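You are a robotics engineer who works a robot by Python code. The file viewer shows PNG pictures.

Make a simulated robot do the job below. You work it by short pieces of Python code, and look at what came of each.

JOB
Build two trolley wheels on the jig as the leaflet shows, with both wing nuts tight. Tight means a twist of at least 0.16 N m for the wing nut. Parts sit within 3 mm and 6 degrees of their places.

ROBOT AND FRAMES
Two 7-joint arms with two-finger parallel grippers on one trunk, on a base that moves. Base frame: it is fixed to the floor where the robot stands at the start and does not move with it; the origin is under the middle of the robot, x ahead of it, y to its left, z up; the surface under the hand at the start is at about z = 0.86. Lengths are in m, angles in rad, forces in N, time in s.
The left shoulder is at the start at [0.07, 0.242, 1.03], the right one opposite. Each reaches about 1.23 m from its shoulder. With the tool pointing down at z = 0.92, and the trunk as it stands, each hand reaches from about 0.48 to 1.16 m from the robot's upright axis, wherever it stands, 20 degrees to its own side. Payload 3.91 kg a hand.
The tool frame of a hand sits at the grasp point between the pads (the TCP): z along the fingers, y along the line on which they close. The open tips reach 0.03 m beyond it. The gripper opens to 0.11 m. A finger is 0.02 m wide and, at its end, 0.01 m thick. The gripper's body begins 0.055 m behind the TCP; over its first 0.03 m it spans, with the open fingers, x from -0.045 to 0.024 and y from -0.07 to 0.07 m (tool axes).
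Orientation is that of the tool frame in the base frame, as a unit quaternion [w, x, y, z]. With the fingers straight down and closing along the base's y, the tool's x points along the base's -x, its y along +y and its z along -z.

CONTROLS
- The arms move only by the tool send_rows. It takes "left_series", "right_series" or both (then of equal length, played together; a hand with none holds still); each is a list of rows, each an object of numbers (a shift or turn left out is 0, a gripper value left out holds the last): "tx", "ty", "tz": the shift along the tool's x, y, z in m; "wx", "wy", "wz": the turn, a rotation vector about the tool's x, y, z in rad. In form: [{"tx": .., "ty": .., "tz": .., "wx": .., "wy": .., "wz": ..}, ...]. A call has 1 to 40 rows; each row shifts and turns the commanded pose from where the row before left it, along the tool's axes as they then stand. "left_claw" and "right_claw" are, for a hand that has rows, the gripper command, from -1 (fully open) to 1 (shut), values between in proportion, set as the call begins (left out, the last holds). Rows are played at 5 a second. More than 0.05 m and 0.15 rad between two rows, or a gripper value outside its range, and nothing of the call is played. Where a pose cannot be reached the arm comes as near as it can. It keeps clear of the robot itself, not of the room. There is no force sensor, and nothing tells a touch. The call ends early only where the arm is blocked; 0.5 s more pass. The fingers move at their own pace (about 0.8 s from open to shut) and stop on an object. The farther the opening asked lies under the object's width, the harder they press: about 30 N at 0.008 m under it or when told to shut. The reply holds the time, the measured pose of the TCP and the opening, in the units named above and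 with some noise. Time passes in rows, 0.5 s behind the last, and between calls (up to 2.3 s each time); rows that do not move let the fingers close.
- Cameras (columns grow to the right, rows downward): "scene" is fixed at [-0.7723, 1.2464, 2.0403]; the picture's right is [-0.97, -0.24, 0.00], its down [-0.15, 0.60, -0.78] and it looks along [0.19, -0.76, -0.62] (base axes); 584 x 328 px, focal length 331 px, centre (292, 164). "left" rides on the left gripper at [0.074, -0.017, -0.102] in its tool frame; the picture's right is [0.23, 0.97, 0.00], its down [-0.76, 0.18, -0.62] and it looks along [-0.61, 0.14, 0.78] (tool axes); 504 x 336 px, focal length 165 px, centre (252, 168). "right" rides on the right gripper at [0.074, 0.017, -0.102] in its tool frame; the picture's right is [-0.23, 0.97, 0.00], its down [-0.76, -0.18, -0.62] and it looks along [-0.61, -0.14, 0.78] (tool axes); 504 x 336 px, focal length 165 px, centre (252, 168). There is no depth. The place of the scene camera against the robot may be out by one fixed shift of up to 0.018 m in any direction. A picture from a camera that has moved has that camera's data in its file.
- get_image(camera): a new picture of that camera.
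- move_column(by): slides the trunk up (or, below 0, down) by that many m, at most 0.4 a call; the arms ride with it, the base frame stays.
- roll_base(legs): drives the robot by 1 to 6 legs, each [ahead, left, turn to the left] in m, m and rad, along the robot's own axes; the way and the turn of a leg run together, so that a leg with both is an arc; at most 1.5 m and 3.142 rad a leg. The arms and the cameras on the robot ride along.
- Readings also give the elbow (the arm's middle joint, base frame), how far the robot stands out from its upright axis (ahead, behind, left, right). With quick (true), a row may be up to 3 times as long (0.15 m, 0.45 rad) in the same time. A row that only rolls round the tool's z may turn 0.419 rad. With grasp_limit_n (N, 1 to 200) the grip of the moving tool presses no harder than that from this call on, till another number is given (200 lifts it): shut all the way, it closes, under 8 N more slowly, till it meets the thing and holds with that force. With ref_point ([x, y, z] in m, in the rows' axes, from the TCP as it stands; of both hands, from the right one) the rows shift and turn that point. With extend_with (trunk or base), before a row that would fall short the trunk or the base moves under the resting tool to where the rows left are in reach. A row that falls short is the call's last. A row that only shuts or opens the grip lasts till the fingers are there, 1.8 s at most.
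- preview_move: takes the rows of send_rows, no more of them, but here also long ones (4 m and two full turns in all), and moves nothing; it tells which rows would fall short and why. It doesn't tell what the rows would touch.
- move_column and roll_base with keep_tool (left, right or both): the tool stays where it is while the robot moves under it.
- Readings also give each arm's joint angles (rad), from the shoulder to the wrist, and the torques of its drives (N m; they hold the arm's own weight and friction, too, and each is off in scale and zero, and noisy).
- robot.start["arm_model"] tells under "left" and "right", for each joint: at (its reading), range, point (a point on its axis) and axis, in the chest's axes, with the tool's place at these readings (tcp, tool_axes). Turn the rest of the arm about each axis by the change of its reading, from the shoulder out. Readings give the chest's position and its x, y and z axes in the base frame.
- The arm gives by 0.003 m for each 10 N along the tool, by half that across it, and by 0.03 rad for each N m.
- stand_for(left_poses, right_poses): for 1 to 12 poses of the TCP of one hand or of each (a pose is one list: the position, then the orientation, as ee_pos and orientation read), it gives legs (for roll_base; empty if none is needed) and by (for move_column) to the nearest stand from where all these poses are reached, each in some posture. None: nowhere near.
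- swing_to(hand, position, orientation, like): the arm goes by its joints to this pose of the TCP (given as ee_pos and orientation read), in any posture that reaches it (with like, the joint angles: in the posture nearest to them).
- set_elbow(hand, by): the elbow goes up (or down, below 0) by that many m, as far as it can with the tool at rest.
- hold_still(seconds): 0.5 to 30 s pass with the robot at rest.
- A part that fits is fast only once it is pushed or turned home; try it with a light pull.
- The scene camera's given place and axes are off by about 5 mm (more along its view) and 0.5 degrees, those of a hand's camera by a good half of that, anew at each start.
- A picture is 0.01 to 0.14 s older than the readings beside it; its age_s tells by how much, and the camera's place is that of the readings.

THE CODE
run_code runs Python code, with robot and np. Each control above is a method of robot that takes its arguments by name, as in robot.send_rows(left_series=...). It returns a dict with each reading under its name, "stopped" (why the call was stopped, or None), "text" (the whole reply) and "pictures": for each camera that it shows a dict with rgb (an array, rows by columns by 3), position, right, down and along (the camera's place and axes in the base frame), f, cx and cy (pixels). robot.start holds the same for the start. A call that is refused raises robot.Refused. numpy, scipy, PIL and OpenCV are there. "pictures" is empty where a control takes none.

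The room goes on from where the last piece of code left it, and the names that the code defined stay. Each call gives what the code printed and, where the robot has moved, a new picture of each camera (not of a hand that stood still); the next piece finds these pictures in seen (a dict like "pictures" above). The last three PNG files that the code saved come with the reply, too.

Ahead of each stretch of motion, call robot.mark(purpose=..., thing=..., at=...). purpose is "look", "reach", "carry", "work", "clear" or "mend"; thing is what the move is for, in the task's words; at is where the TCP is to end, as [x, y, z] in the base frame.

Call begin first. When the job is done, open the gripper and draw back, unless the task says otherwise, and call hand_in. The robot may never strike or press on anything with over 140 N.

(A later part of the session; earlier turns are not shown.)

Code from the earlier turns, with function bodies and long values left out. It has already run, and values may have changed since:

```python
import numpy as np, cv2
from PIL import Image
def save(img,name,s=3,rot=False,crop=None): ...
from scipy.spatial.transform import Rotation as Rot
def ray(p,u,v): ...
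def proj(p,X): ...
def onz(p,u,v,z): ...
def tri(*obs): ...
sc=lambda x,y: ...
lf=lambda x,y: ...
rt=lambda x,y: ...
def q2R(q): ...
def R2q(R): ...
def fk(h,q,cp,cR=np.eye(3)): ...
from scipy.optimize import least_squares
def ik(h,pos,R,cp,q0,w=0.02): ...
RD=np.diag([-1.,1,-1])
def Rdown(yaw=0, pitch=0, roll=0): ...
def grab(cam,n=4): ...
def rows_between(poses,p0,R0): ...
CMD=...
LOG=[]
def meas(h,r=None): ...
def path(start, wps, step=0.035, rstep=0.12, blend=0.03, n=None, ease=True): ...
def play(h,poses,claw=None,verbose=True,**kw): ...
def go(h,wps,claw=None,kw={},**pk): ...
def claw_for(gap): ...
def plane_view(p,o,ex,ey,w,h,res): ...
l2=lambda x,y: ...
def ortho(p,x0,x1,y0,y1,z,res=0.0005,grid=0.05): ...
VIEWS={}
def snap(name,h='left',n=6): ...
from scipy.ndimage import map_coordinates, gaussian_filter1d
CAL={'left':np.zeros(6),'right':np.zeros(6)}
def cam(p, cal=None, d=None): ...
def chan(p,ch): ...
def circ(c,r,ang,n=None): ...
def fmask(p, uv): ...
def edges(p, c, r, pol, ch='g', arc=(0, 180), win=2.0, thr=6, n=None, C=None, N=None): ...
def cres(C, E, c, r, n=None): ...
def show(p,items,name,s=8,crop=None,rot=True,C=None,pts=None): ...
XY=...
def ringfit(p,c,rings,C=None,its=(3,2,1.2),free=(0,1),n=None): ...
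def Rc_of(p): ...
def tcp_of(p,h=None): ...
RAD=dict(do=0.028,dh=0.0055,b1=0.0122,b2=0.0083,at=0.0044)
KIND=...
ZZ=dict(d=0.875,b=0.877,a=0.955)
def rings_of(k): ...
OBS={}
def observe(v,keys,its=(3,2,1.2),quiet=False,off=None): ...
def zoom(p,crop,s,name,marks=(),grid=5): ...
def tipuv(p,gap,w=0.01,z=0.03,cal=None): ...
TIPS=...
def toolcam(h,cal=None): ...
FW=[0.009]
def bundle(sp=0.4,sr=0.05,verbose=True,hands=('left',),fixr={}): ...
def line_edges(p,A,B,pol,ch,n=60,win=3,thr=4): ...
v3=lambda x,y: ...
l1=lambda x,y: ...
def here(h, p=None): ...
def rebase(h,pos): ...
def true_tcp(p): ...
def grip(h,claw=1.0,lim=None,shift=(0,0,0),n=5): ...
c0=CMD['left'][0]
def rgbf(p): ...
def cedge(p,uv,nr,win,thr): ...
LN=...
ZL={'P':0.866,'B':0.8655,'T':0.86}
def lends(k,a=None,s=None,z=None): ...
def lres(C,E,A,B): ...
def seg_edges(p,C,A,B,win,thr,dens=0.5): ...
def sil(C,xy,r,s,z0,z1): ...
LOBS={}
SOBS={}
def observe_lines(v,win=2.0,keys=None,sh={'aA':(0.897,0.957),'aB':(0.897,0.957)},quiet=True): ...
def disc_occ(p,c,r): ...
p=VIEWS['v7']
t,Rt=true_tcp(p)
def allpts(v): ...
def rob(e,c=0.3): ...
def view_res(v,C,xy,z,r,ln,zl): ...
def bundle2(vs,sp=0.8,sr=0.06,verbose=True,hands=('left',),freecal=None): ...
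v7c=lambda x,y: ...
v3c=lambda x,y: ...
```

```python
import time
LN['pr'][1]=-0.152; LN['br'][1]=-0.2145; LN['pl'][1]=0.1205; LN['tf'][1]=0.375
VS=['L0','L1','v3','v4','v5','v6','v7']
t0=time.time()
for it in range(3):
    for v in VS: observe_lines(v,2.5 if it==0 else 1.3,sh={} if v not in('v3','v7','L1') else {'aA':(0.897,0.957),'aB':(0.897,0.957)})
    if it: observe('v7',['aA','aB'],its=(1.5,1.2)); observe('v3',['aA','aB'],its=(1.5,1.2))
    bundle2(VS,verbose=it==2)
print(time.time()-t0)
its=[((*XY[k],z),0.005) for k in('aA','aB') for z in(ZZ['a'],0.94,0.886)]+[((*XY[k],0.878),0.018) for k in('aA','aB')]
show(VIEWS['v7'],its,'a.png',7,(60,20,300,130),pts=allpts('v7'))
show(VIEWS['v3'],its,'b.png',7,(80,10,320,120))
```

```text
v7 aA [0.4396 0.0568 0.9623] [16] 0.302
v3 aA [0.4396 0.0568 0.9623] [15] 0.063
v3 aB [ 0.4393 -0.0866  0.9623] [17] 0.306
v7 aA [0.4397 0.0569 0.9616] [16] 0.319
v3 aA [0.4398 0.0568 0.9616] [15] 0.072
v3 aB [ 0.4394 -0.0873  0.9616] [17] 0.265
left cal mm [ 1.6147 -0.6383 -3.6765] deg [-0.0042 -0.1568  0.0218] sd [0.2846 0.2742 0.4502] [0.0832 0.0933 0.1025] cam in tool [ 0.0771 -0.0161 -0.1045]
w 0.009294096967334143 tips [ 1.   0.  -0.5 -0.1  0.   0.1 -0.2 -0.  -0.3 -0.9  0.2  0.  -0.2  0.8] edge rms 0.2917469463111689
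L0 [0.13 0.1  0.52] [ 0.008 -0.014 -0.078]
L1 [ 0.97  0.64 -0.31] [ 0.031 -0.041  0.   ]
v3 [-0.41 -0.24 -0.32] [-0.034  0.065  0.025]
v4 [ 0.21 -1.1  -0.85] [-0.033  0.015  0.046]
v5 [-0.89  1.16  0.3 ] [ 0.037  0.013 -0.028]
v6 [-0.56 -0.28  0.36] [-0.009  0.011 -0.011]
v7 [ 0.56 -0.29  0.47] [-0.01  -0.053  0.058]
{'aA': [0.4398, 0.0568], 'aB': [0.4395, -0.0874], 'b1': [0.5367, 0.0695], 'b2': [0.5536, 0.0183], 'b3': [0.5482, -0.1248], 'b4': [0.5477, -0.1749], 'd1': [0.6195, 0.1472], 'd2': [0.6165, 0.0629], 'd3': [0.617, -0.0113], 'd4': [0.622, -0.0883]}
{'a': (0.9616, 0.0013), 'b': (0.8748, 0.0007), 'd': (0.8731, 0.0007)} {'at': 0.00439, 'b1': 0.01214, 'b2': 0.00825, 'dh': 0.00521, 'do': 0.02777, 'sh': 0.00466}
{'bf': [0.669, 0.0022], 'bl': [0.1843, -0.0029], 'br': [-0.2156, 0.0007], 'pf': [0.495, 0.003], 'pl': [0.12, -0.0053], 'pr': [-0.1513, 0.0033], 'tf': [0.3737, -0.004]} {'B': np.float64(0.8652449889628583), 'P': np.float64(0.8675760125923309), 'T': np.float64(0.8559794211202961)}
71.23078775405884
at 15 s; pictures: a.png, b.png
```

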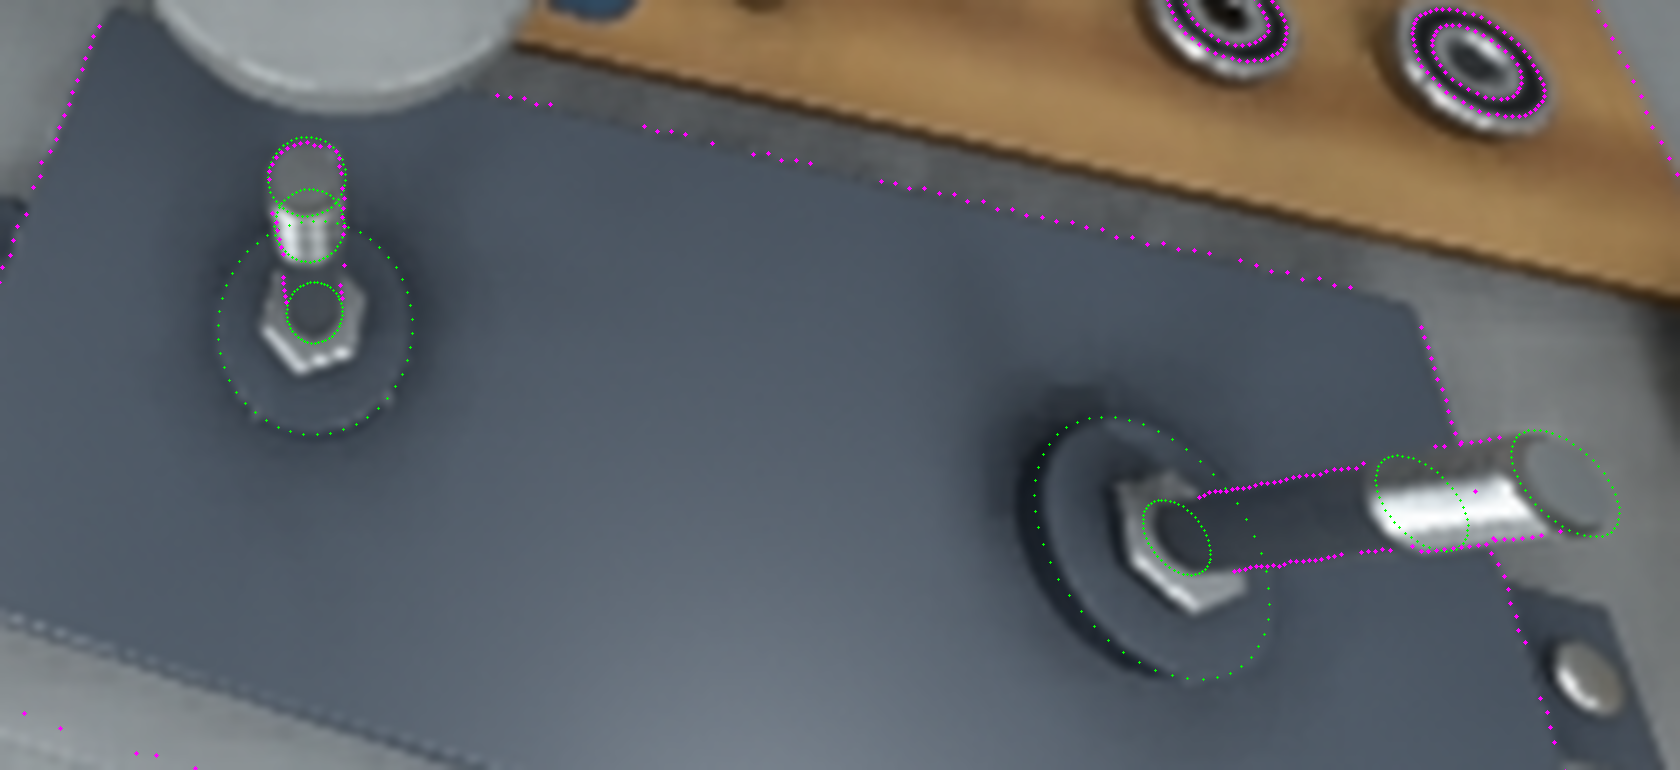

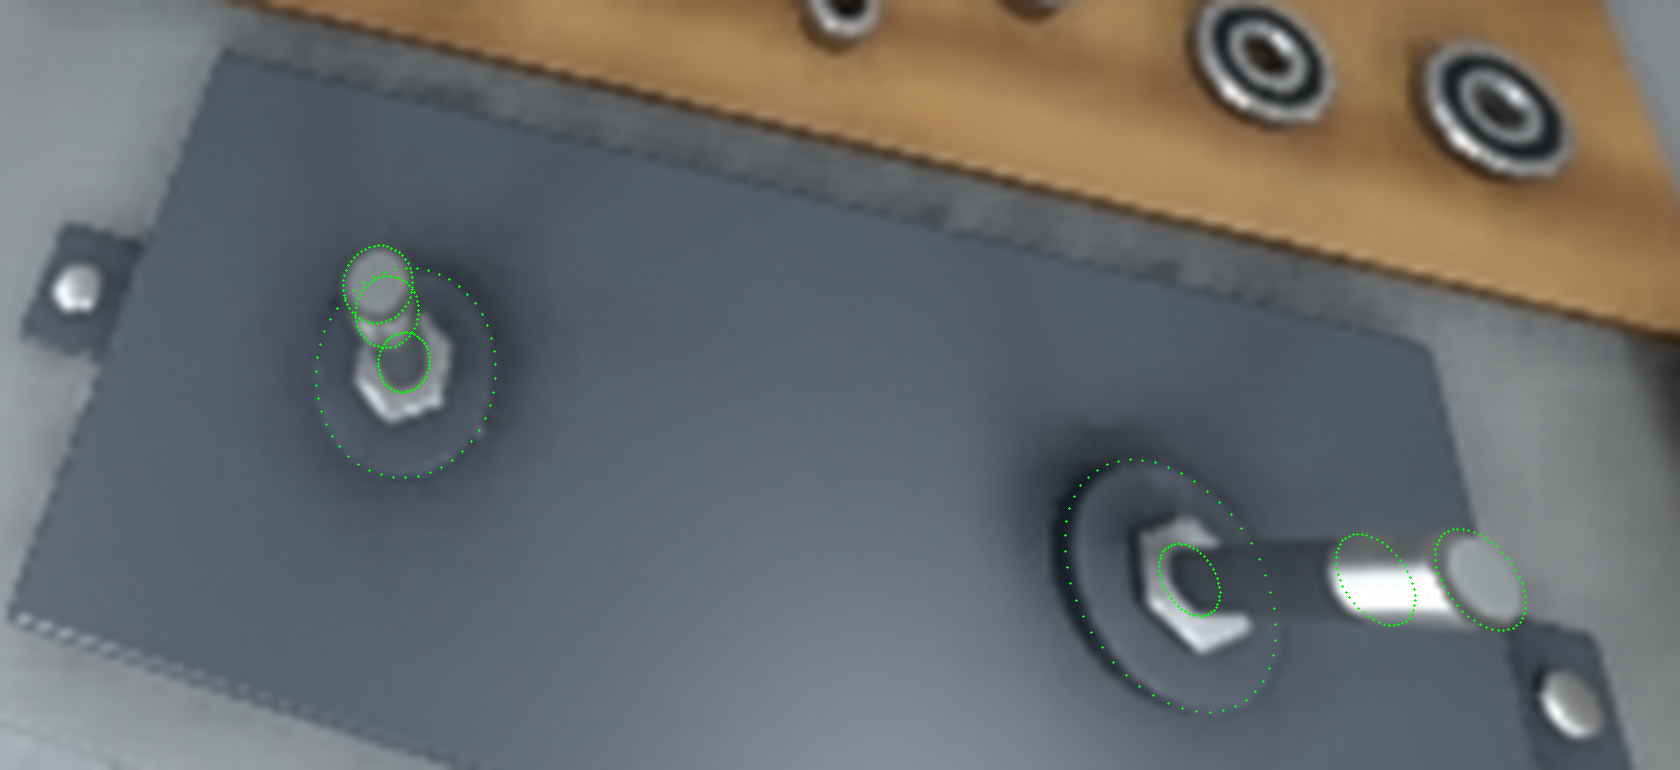

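```python
def inhand(p,guess,rings,free=(0,1),its=(3,2,1.2)):
    # centre of a held ring in 'upright tool' axes (x ahead, y left, z up, from the TCP)
    T=toolcam(p['hand']); C=dict(rgb=p['rgb'],position=RD@T['position'],right=RD@T['right'],down=RD@T['down'],along=RD@T['along'],f=T['f'],cx=T['cx'],cy=T['cy'])
    c,Es,e=ringfit(p,guess,rings,C=C,free=free,its=its); return c,Es,e,C
t6,R6=true_tcp(VIEWS['v6']); c,Es,e=ringfit(VIEWS['v6'],[*XY['d1'],ZZ['d']],rings_of('d')); g=RD@R6.T@(c-t6); print(t6,g)
for v in('v6','v7'):
    for free in((0,1),(0,1,2)):
        c,Es,e,C=inhand(VIEWS[v],g,rings_of('d'),free); print(v,c*1000,e,[len(E) for E in Es])
    c,Es,e,C=inhand(VIEWS[v],g,rings_of('d')[1:]); print(' hole only',c*1000,e)
t7,R7=true_tcp(VIEWS['v7']); print(t7,np.degrees(Rot.from_matrix(R7@RD.T).as_rotvec()),CMD['left'][0])
show(VIEWS['v7'],[(c,0.028),(c,0.0053),(c-[0,0,0.007],0.028)],'a.png',12,(205,100,295,180),C=C)
```

```text
[0.6195 0.1466 0.8992] [ 0.0002  0.0004 -0.0261]
v6 [  0.2177   0.4018 -26.1473] 0.22668623318592146 [71, 35]
v6 [  0.0712   0.3794 -25.9566] 0.22505607142613912 [71, 35]
 hole only [  0.1852   0.4238 -26.1473] 0.3368958025322434
v7 [ -0.0723   0.4784 -26.1473] 0.5283166943519481 [44, 33]
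v7 [  2.729    1.0952 -30.2964] 0.46101983288043963 [58, 32]
 hole only [  0.321    0.0686 -26.1473] 0.40447192453616226
[0.4704 0.0584 1.0089] [0.035  0.1254 0.02  ] [0.472 0.057 1.009]
at 15 s; pictures: a.png
```

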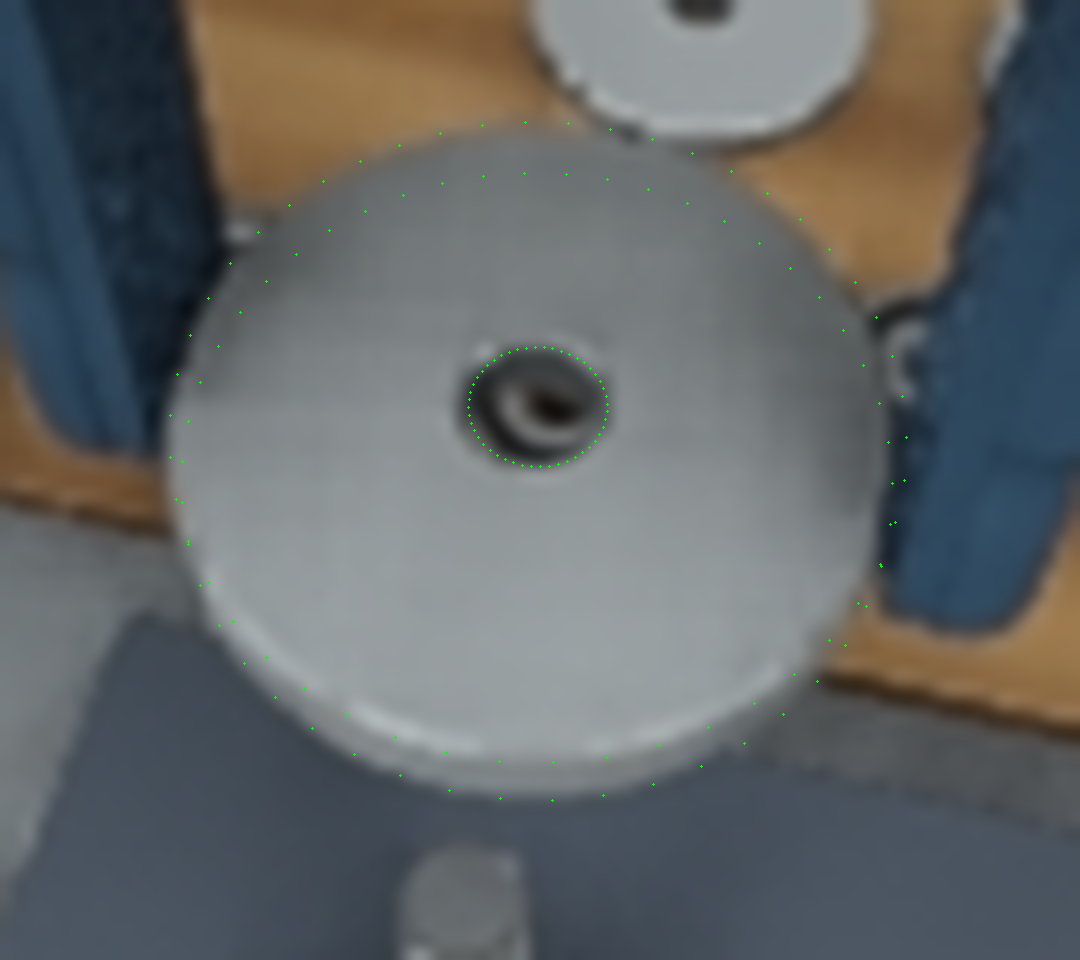

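```python
def cedges(p,C,c,r,arc,win,thr=4,n=None):
    c=np.asarray(c,float); a0=np.arctan2(*(c-C['position'])[[1,0]])
    rp=r*C['f']/((c-C['position'])@C['along']); N=int(max(20,2*np.pi*rp))
    rel=(np.arange(N)+0.5)/N*360-180; rel=rel[(abs(rel)>=arc[0])&(abs(rel)<=arc[1])]; ang=a0+np.radians(rel)
    uv=proj(C,circ(c,r,ang,n)); tg=proj(C,circ(c,r,ang+1e-3,n))-uv; nr=np.stack([tg[:,1],-tg[:,0]],1); nr/=np.linalg.norm(nr,axis=1)[:,None]
    return cedge(p,uv,nr,win,thr)
def upcam(p):
    T=toolcam(p['hand']); return dict(rgb=p['rgb'],position=RD@T['position'],right=RD@T['right'],down=RD@T['down'],along=RD@T['along'],f=T['f'],cx=T['cx'],cy=T['cy'])
def bodyfit(p,C,c,parts,free=(0,1),its=(2,1.5,1.0),tilt=False,n0=None):
    # parts: (radius, dz from the top, arc); edges by colour change
    c=np.array(c,float); free=list(free); n=np.array([0,0,1.]) if n0 is None else np.array(n0,float)
    for w in its:
        Es=[cedges(p,C,c+n*dz,r,arc,w,n=n) for r,dz,arc in parts]
        if sum(map(len,Es))<8: return None,n,Es,None
        def un(x):
            cc=c.copy(); cc[free]=x[:len(free)]/1000; nn=n
            if tilt: nn=np.array([x[-2]/50,x[-1]/50,1]); nn=nn/np.linalg.norm(nn)
            return cc,nn
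        def f(x):
            cc,nn=un(x); return np.concatenate([cres(C,E,cc+nn*dz,r,nn) for E,(r,dz,arc) in zip(Es,parts) if len(E)])
        s=least_squares(f,np.r_[c[free]*1000,n[:2]/n[2]*50 if tilt else []],loss='cauchy',f_scale=0.25); c,n=un(s.x)
    return c,n,Es,float(np.median(abs(s.fun)))
DISCB=[(0.0278,0,(0,80)),(0.0278,-0.007,(110,180)),(0.0053,0,(0,180))]
for v in('v6','v7'):
    p=VIEWS[v]
    for fr,tl in(((0,1),False),((0,1,2),False),((0,1),True)):
        c,n,Es,e=bodyfit(p,upcam(p),g,DISCB,fr,tilt=tl); print(v,c*1000,n,e,[len(E) for E in Es])
Image.fromarray(np.hstack([zoom(VIEWS[v],(215,105,285,178),11,None) for v in('v6','v7')])[::-1,::-1].copy()).save('a.png')
```

```text
v6 [  0.3093   0.4781 -26.1473] [0. 0. 1.] 0.18574286150788666 [71, 39, 36]
v6 [  0.9621   0.5455 -27.159 ] [0. 0. 1.] 0.11029194955048097 [71, 38, 35]
v6 [  0.4113   0.6621 -26.1473] [0.0116 0.0149 0.9998] 0.12398358818060698 [72, 38, 35]
v7 [  0.2673   0.4238 -26.1473] [0. 0. 1.] 0.13862663289388627 [58, 56, 33]
v7 [  0.3998   0.4875 -26.417 ] [0. 0. 1.] 0.11862539773431693 [59, 57, 33]
v7 [  0.2897   0.4481 -26.1473] [0.0064 0.0027 1.    ] 0.12112077011640658 [60, 56, 33]
at 15 s; pictures: a.png
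```

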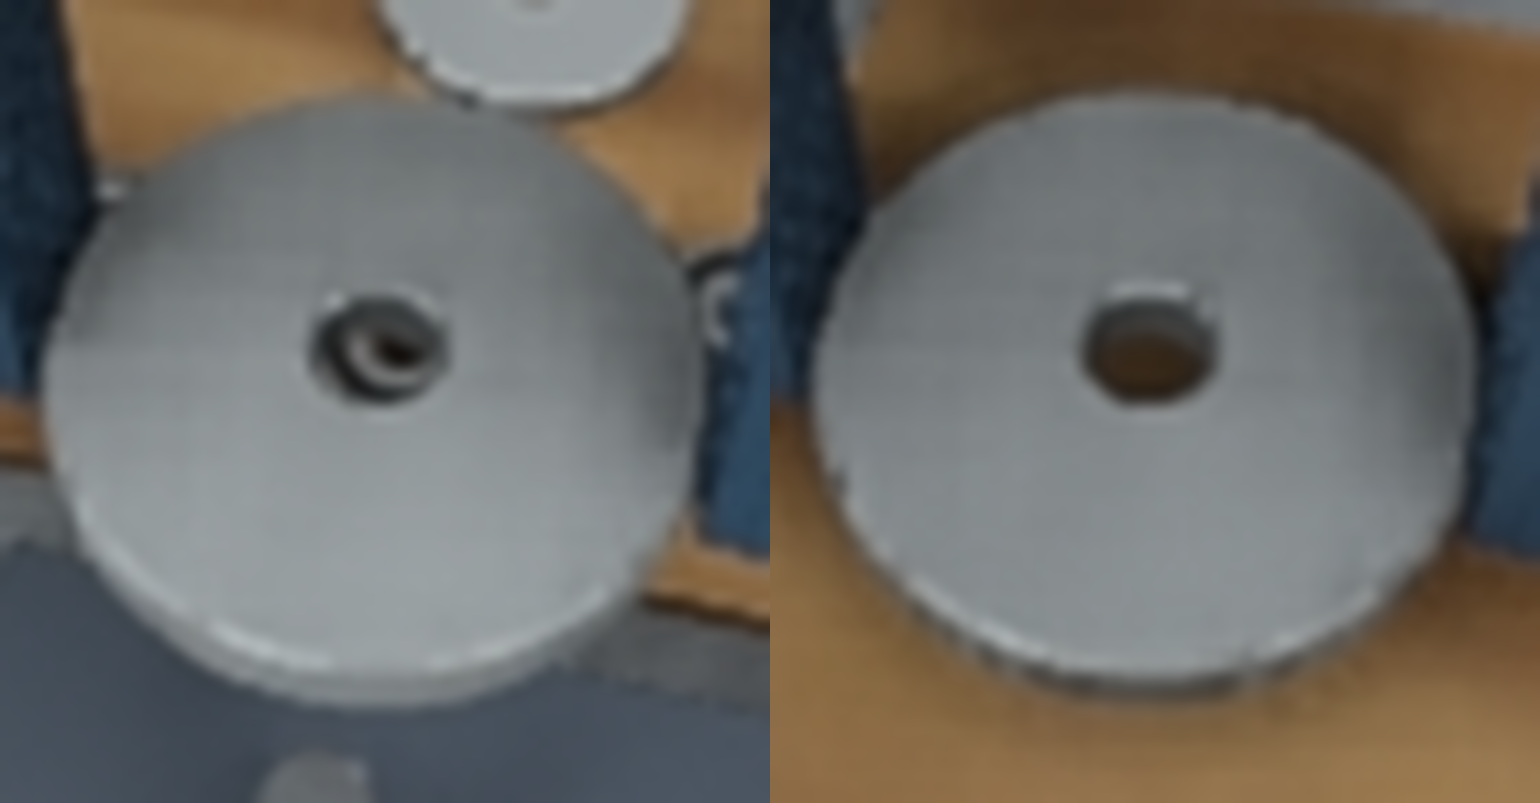

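```python
PRESENT=['d2','d3','d4','b1','b2','b3','b4']
SH={'aA':(0.897,0.957),'aB':(0.897,0.957)}
def locate(v,occ=None,sh=None,tips=(),keys=None,quiet=False):
    p=VIEWS[v]; p['d']=np.zeros(6)
    for it,w in enumerate((3.0,1.8,1.2)):
        if occ: t,Rt=true_tcp(p); p['occ']=disc_occ(p,t+[0,0,occ[1]],occ[0])
        for k in [k for k in OBS if k[0]==v]: OBS.pop(k)
        ks=[k for k in (PRESENT if keys is None else keys)+list(tips)]
        if occ: ks=[k for k in ks if not p['occ'](proj(cam(p),circ([*XY[k],ZZ[k[0]]],0.012,np.linspace(0,6,8)))).any()]
        observe(v,ks,its=(w,1.2) if it==0 else (1.2,),quiet=True)
        observe_lines(v,w,sh=SH if sh is None else sh)
        ln={k:LN[k][1:3] for k in LN}
        f=lambda x:np.r_[view_res(v,cam(p,None,x/1000),XY,ZZ,RAD,ln,ZL),x[:3]/1.0,x[3:]/(1000*np.radians(0.07))]
        s=least_squares(f,p['d']*1000,loss='soft_l1',f_scale=1.0); p['d']=s.x/1000
    t,Rt=true_tcp(p); cov=np.linalg.inv(s.jac.T@s.jac)
    if not quiet: print(v,'tcp',(t*1000).round(2),'-cmd',((t-p['cmd'][0])*1000).round(2),'rot',np.degrees(Rot.from_matrix(Rt@p['cmd'][1].T).as_rotvec()).round(2),'d',(p['d'][:3]*1000).round(2),np.degrees(p['d'][3:]).round(2),'sd',np.sqrt(np.diag(cov))[:3].round(2),'rms',np.sqrt(np.mean(s.fun**2)).round(2),[k[1] for k in list(OBS)+list(LOBS)+list(SOBS) if k[0]==v])
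    return t,Rt
G=np.array([0.0003,0.00045,-0.0262])
r=go('left',[([0.4395+0.001,0.05635-0.001,0.998],RD)],step=0.012)
p=snap('v8',n=8)
t,Rt=locate('v8',occ=(0.028,-0.026),sh={'aB':SH['aB']})
hole=t+Rt@RD@(G-[0,0,0.0073]); print('hole-axle',(hole-[*XY['aA'],ZZ['a']])*1000)
show(p,[((*XY['aA'],z),0.0047) for z in(ZZ['a'],0.886)],'a.png',7,(60,20,330,185),pts=allpts('v8'))
```

```text
left t 16.2 n 4 stop None pos [0.4395 0.0563 0.9954] err mm [-1.   1.  -2.6] rot [0.11 0.   0.23] gap 0.055
v8 tcp [439.82  56.71 996.68] -cmd [-0.68  1.36 -1.32] rot [ 0.02  0.12 -0.08] d [-0.2  -0.61  0.23] [ 0.02 -0.03 -0.13] sd [0.25 0.28 0.22] rms 0.37 ['b2', 'b3', 'b4', 'pf', 'pl', 'pr', 'br', 'tf', 'aB', 'aB']
hole-axle [0.2401 0.37   1.5627]
at 16 s; pictures: scene, left, a.png
```

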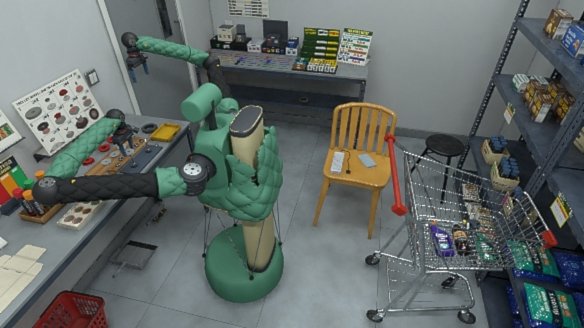

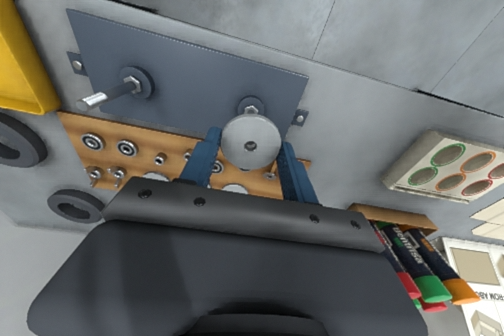

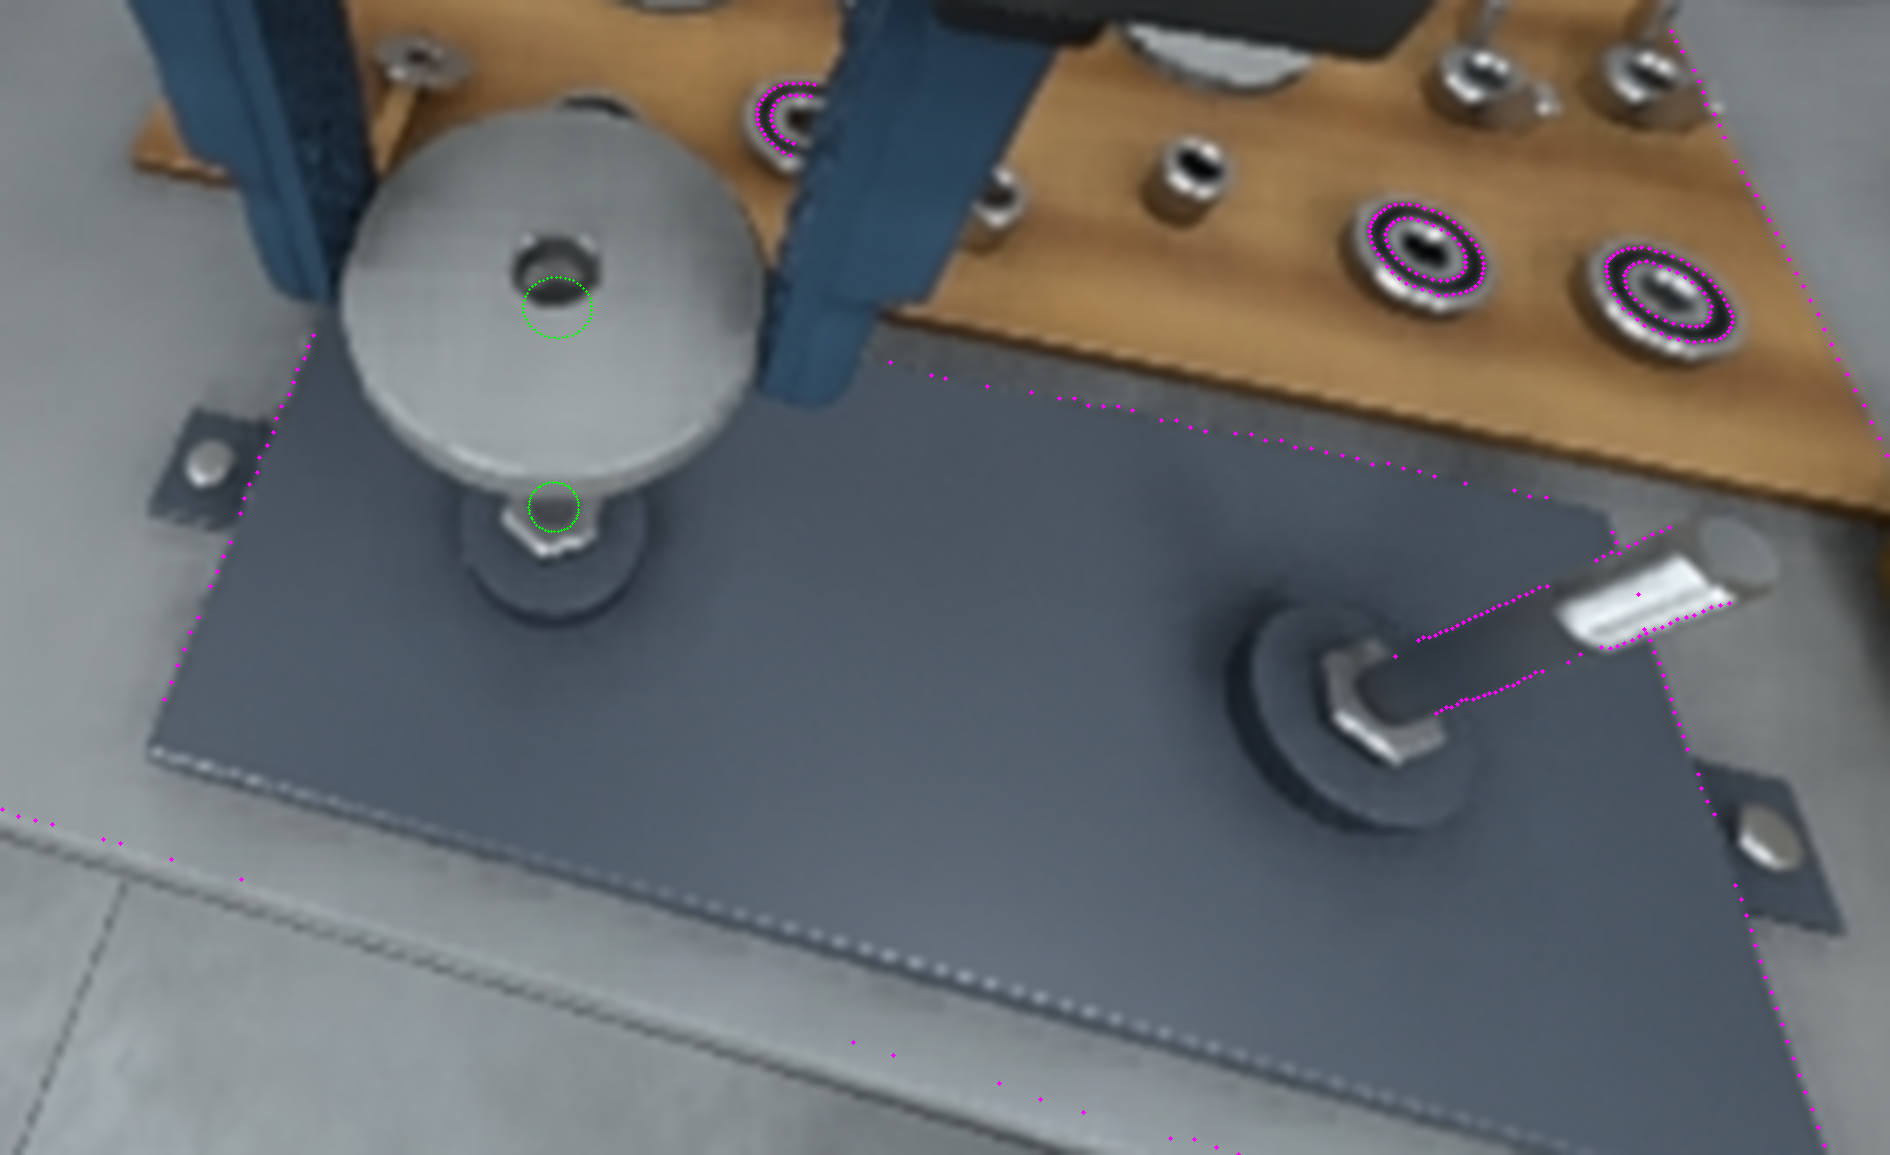

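```python
r=go('left',[(CMD['left'][0]+[-0.0002,-0.0003,-0.011],RD)],n=4)
p=snap('v9',n=6)
t,Rt=locate('v9',occ=(0.028,-0.026),sh={'aB':SH['aB']})
c,n,Es,e=bodyfit(p,upcam(p),G,DISCB[:2],(0,1),tilt=True); print(c*1000,n,e)
hole=t+Rt@RD@(G-[0,0,0.0073]); print('hole-axle',(hole-[*XY['aA'],ZZ['a']])*1000); print(r['left_joint torques'],LOG[-2][2]['left_joint torques'])
show(p,[],'a.png',10,(190,85,310,185))
```

```text
left t 17.1 n 4 stop None pos [0.4395 0.0557 0.9853] err mm [-0.8  0.7 -1.7] rot [0.11 0.   0.23] gap 0.055
v9 tcp [439.46  55.93 988.05] -cmd [-0.84  0.88  1.05] rot [ 0.08  0.16 -0.06] d [-1.28 -0.63  1.43] [-0.02 -0.03 -0.06] sd [0.24 0.27 0.22] rms 0.39 ['b2', 'b3', 'b4', 'pf', 'pl', 'pr', 'br', 'tf', 'aB', 'aB']
[  0.3284   0.5602 -26.2   ] [-0.0045  0.016   0.9999] 0.14310083839054688
hole-axle [-0.1461 -0.3818 -7.0716]
[42.1, -4.08, 13.47, -3.14, 0.42, 0.01, 0.05] [42.56, -3.87, 13.84, -3.93, 0.38, 0.29, 0.0]
at 17 s; pictures: scene, left, a.png
```

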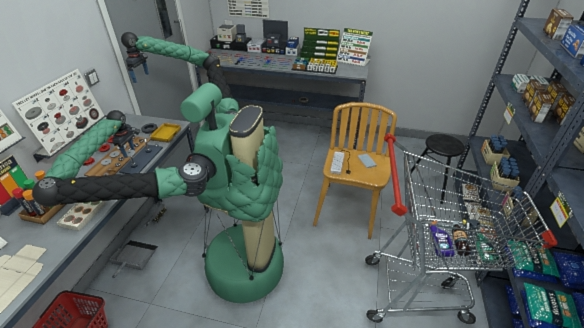

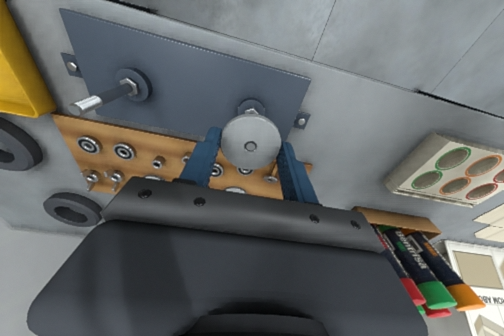

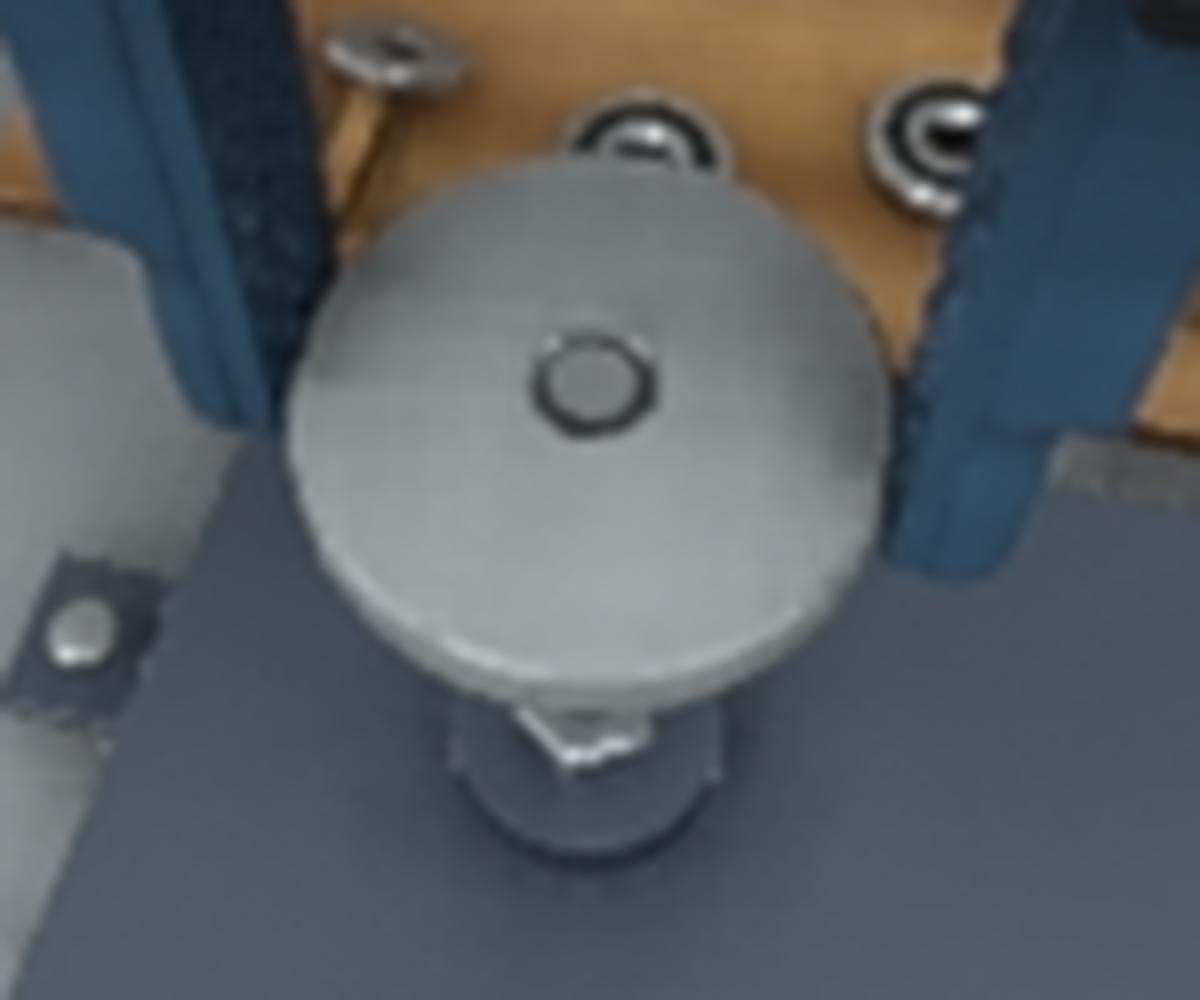

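```python
c0=CMD['left'][0]
r=go('left',[([c0[0]+0.0002,c0[1]+0.0002,0.9200],RD)],step=0.011)
p=snap('v10',n=6)
t,Rt=locate('v10',occ=(0.028,-0.026),sh={'aB':SH['aB']})
c,n,Es,e=bodyfit(p,upcam(p),G,DISCB[:2],(0,1),tilt=True); print(c*1000,n,e)
hole=t+Rt@RD@(G-[0,0,0.0073]); print('bottom',hole*1000); print(r['left_joint torques'])
show(p,[((*XY[k],z),0.0047) for k in('aA','aB') for z in(ZZ['a'],0.886)],'a.png',5,(0,0,360,230))
```

```text
left t 18.9 n 8 stop None pos [0.44   0.0543 0.9192] err mm [-0.5 -0.9 -0.8] rot [0.34 0.   0.23] gap 0.055
v10 tcp [441.34  55.7  920.9 ] -cmd [0.84 0.45 0.9 ] rot [ 0.22  0.12 -0.42] d [ 0.94  1.18 -0.1 ] [-0.07 -0.05 -0.55] sd [0.14 0.24 0.18] rms 0.56 ['b3', 'b4', 'pf', 'pl', 'pr', 'br', 'tf', 'aB']
[  0.3097   0.5137 -26.2   ] [-0.009   0.0043  0.9999] 0.08900995185598885
bottom [441.5705  56.2728 887.4047]
[41.6, -4.95, 13.27, -1.69, 0.41, -0.66, 0.07]
at 19 s; pictures: scene, left, a.png
```

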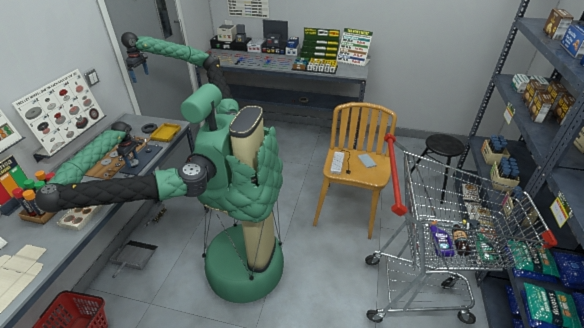

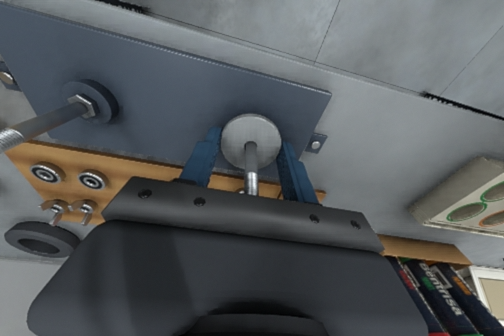

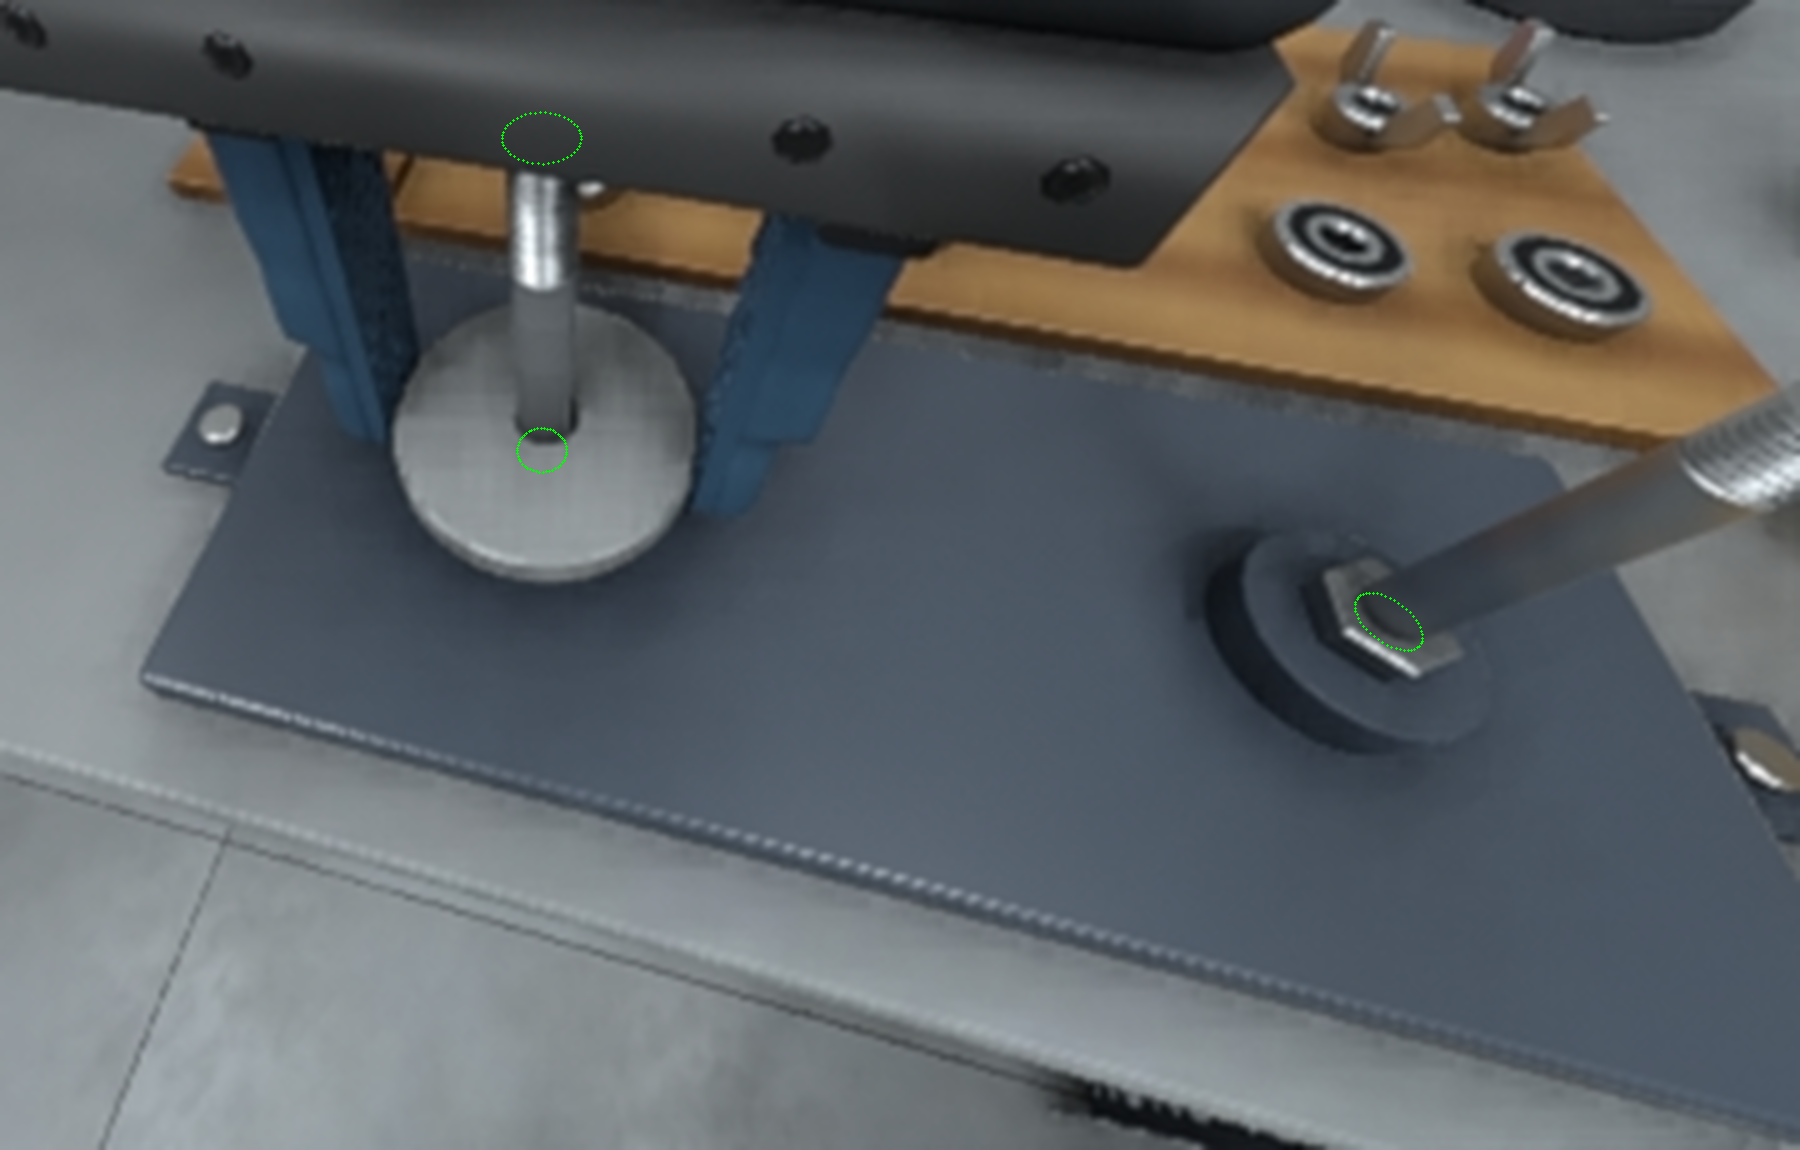

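```python
LN.pop('tf'); 
for k in [k for k in LOBS if k[1]=='tf']: LOBS.pop(k)
t,Rt=locate('v10',occ=(0.028,-0.026),sh={'aB':SH['aB'],'aA':(0.90,0.95)})
show(VIEWS['v10'],[],'a.png',5,(0,0,360,230),pts=allpts('v10'))
for v in('v8','v9'): locate(v,occ=(0.028,-0.026),sh={'aB':SH['aB']})
```

```text
v10 tcp [439.48  55.63 921.28] -cmd [-1.02  0.38  1.28] rot [ 0.29 -0.07 -0.11] d [-1.18  0.56 -0.  ] [ 0.01 -0.24 -0.25] sd [0.18 0.15 0.18] rms 0.37 ['b3', 'b4', 'pf', 'pl', 'pr', 'br', 'aB', 'aB', 'aA']
v8 tcp [439.34  56.75 996.89] -cmd [-1.16  1.4  -1.11] rot [0.02 0.12 0.02] d [-0.65 -0.71  0.43] [ 0.02 -0.03 -0.03] sd [0.25 0.27 0.23] rms 0.28 ['b2', 'b3', 'b4', 'pf', 'pl', 'pr', 'br', 'aB', 'aB']
v9 tcp [439.04  55.95 988.29] -cmd [-1.26  0.9   1.29] rot [0.09 0.16 0.03] d [-1.67 -0.74  1.66] [-0.   -0.03  0.03] sd [0.24 0.26 0.22] rms 0.29 ['b2', 'b3', 'b4', 'pf', 'pl', 'pr', 'br', 'aB', 'aB']
at 19 s; pictures: a.png
```

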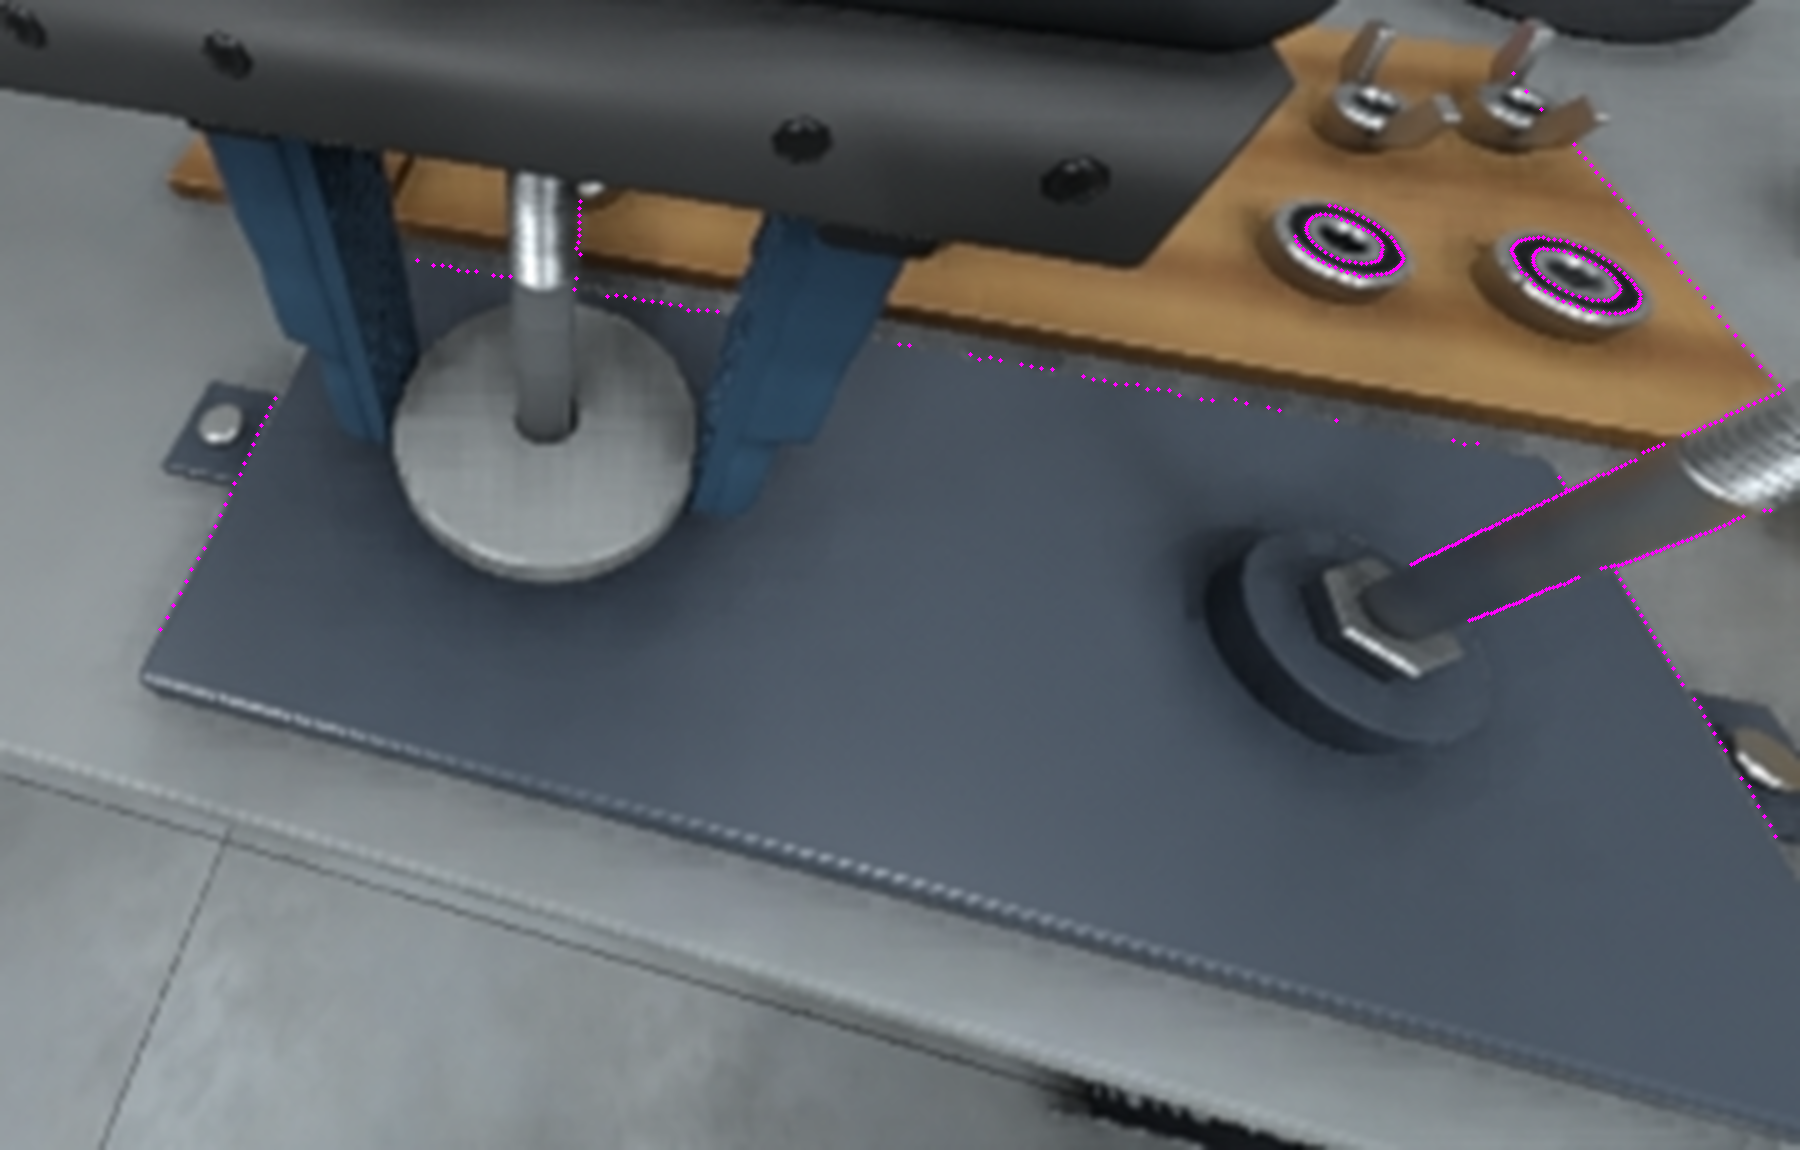

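```python
t0=time.time()
VS=['L0','L1','v3','v4','v5','v6','v7','v8','v9','v10']
bundle2(VS,sp=0.8,sr=0.07); print(time.time()-t0)
for v in('v6','v8','v9','v10'):
    t,Rt=true_tcp(VIEWS[v]); print(v,t*1000,np.degrees(Rot.from_matrix(Rt@RD.T).as_rotvec()))
    p=VIEWS[v]; c,n,Es,e=bodyfit(p,upcam(p),G,DISCB[:2]); print('   hole',(t+Rt@RD@c)*1000)
its=[((*XY['aB'],0.887),0.0047),((*XY['aB'],0.887),0.0098),((*XY['aB'],0.880),0.018),((*XY['aB'],0.868),0.018),((*XY['aB'],0.94),0.0048)]
show(VIEWS['v10'],its,'a.png',10,(0,60,150,160))
```

```text
left cal mm [ 1.5685 -0.8477 -3.654 ] deg [-0.0772 -0.1474  0.057 ] sd [0.268  0.2517 0.4505] [0.0726 0.0855 0.0912] cam in tool [ 0.0772 -0.0162 -0.1043]
w 0.009301145880096298 tips [ 0.9  0.1 -0.4 -0.1  0.1  0.1 -0.3  0.1 -0.3 -0.7  0.3 -0.1 -0.2  0.7] edge rms 0.2823179307139711
L0 [ 0.12 -0.08  0.33] [ 0.021 -0.012 -0.077]
L1 [ 0.71  0.3  -0.26] [ 0.064 -0.03   0.059]
v3 [-0.17 -0.14 -0.81] [-0.03   0.07   0.058]
v4 [ 0.4  -0.94 -0.96] [-0.032  0.018  0.064]
v5 [-0.64  1.36  0.2 ] [ 0.035  0.017 -0.017]
v6 [-0.29 -0.09  0.26] [-0.012  0.019 -0.001]
v7 [ 1.   -0.21 -0.  ] [-0.003 -0.043  0.077]
v8 [ 0.04 -0.42 -0.04] [-0.01   0.012 -0.015]
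v9 [-0.94 -0.42  1.18] [-0.038  0.016  0.038]
v10 [-0.24  0.64  0.11] [-0.004 -0.069 -0.177]
{'aA': [0.4399, 0.0568], 'aB': [0.4396, -0.0862], 'b1': [0.5369, 0.0698], 'b2': [0.5538, 0.0186], 'b3': [0.5484, -0.1243], 'b4': [0.5479, -0.1743], 'd1': [0.6198, 0.1474], 'd2': [0.6167, 0.0632], 'd3': [0.6172, -0.0109], 'd4': [0.6221, -0.0879]}
{'a': (0.9624, 0.0009), 'b': (0.8746, 0.0006), 'd': (0.8729, 0.0007)} {'at': 0.00437, 'b1': 0.01211, 'b2': 0.00825, 'dh': 0.00521, 'do': 0.02776, 'sh': 0.00462}
{'bf': [0.6693, 0.003], 'bl': [0.1845, -0.0026], 'br': [-0.215, 0.0008], 'pf': [0.4949, 0.0024], 'pl': [0.12, -0.0026], 'pr': [-0.1501, 0.0024]} {'B': np.float64(0.8649424428556408), 'P': np.float64(0.8681011720145502)}
23.44361901283264
v6 [619.7555 146.8457 899.1094] [-0.0141  0.1934  0.0445]
   hole [620.0803 147.3445 872.908 ]
v8 [439.9354  57.007  996.3464] [-0.0092  0.1615  0.0374]
   hole [440.1892  57.4607 970.1455]
v9 [439.6862  56.2257 987.7284] [0.054  0.2057 0.038 ]
   hole [439.9469  56.7073 961.5278]
v10 [440.0878  55.776  921.1613] [ 0.2793  0.1027 -0.0424]
   hole [440.3994  56.3732 894.9633]
at 19 s; pictures: a.png
```

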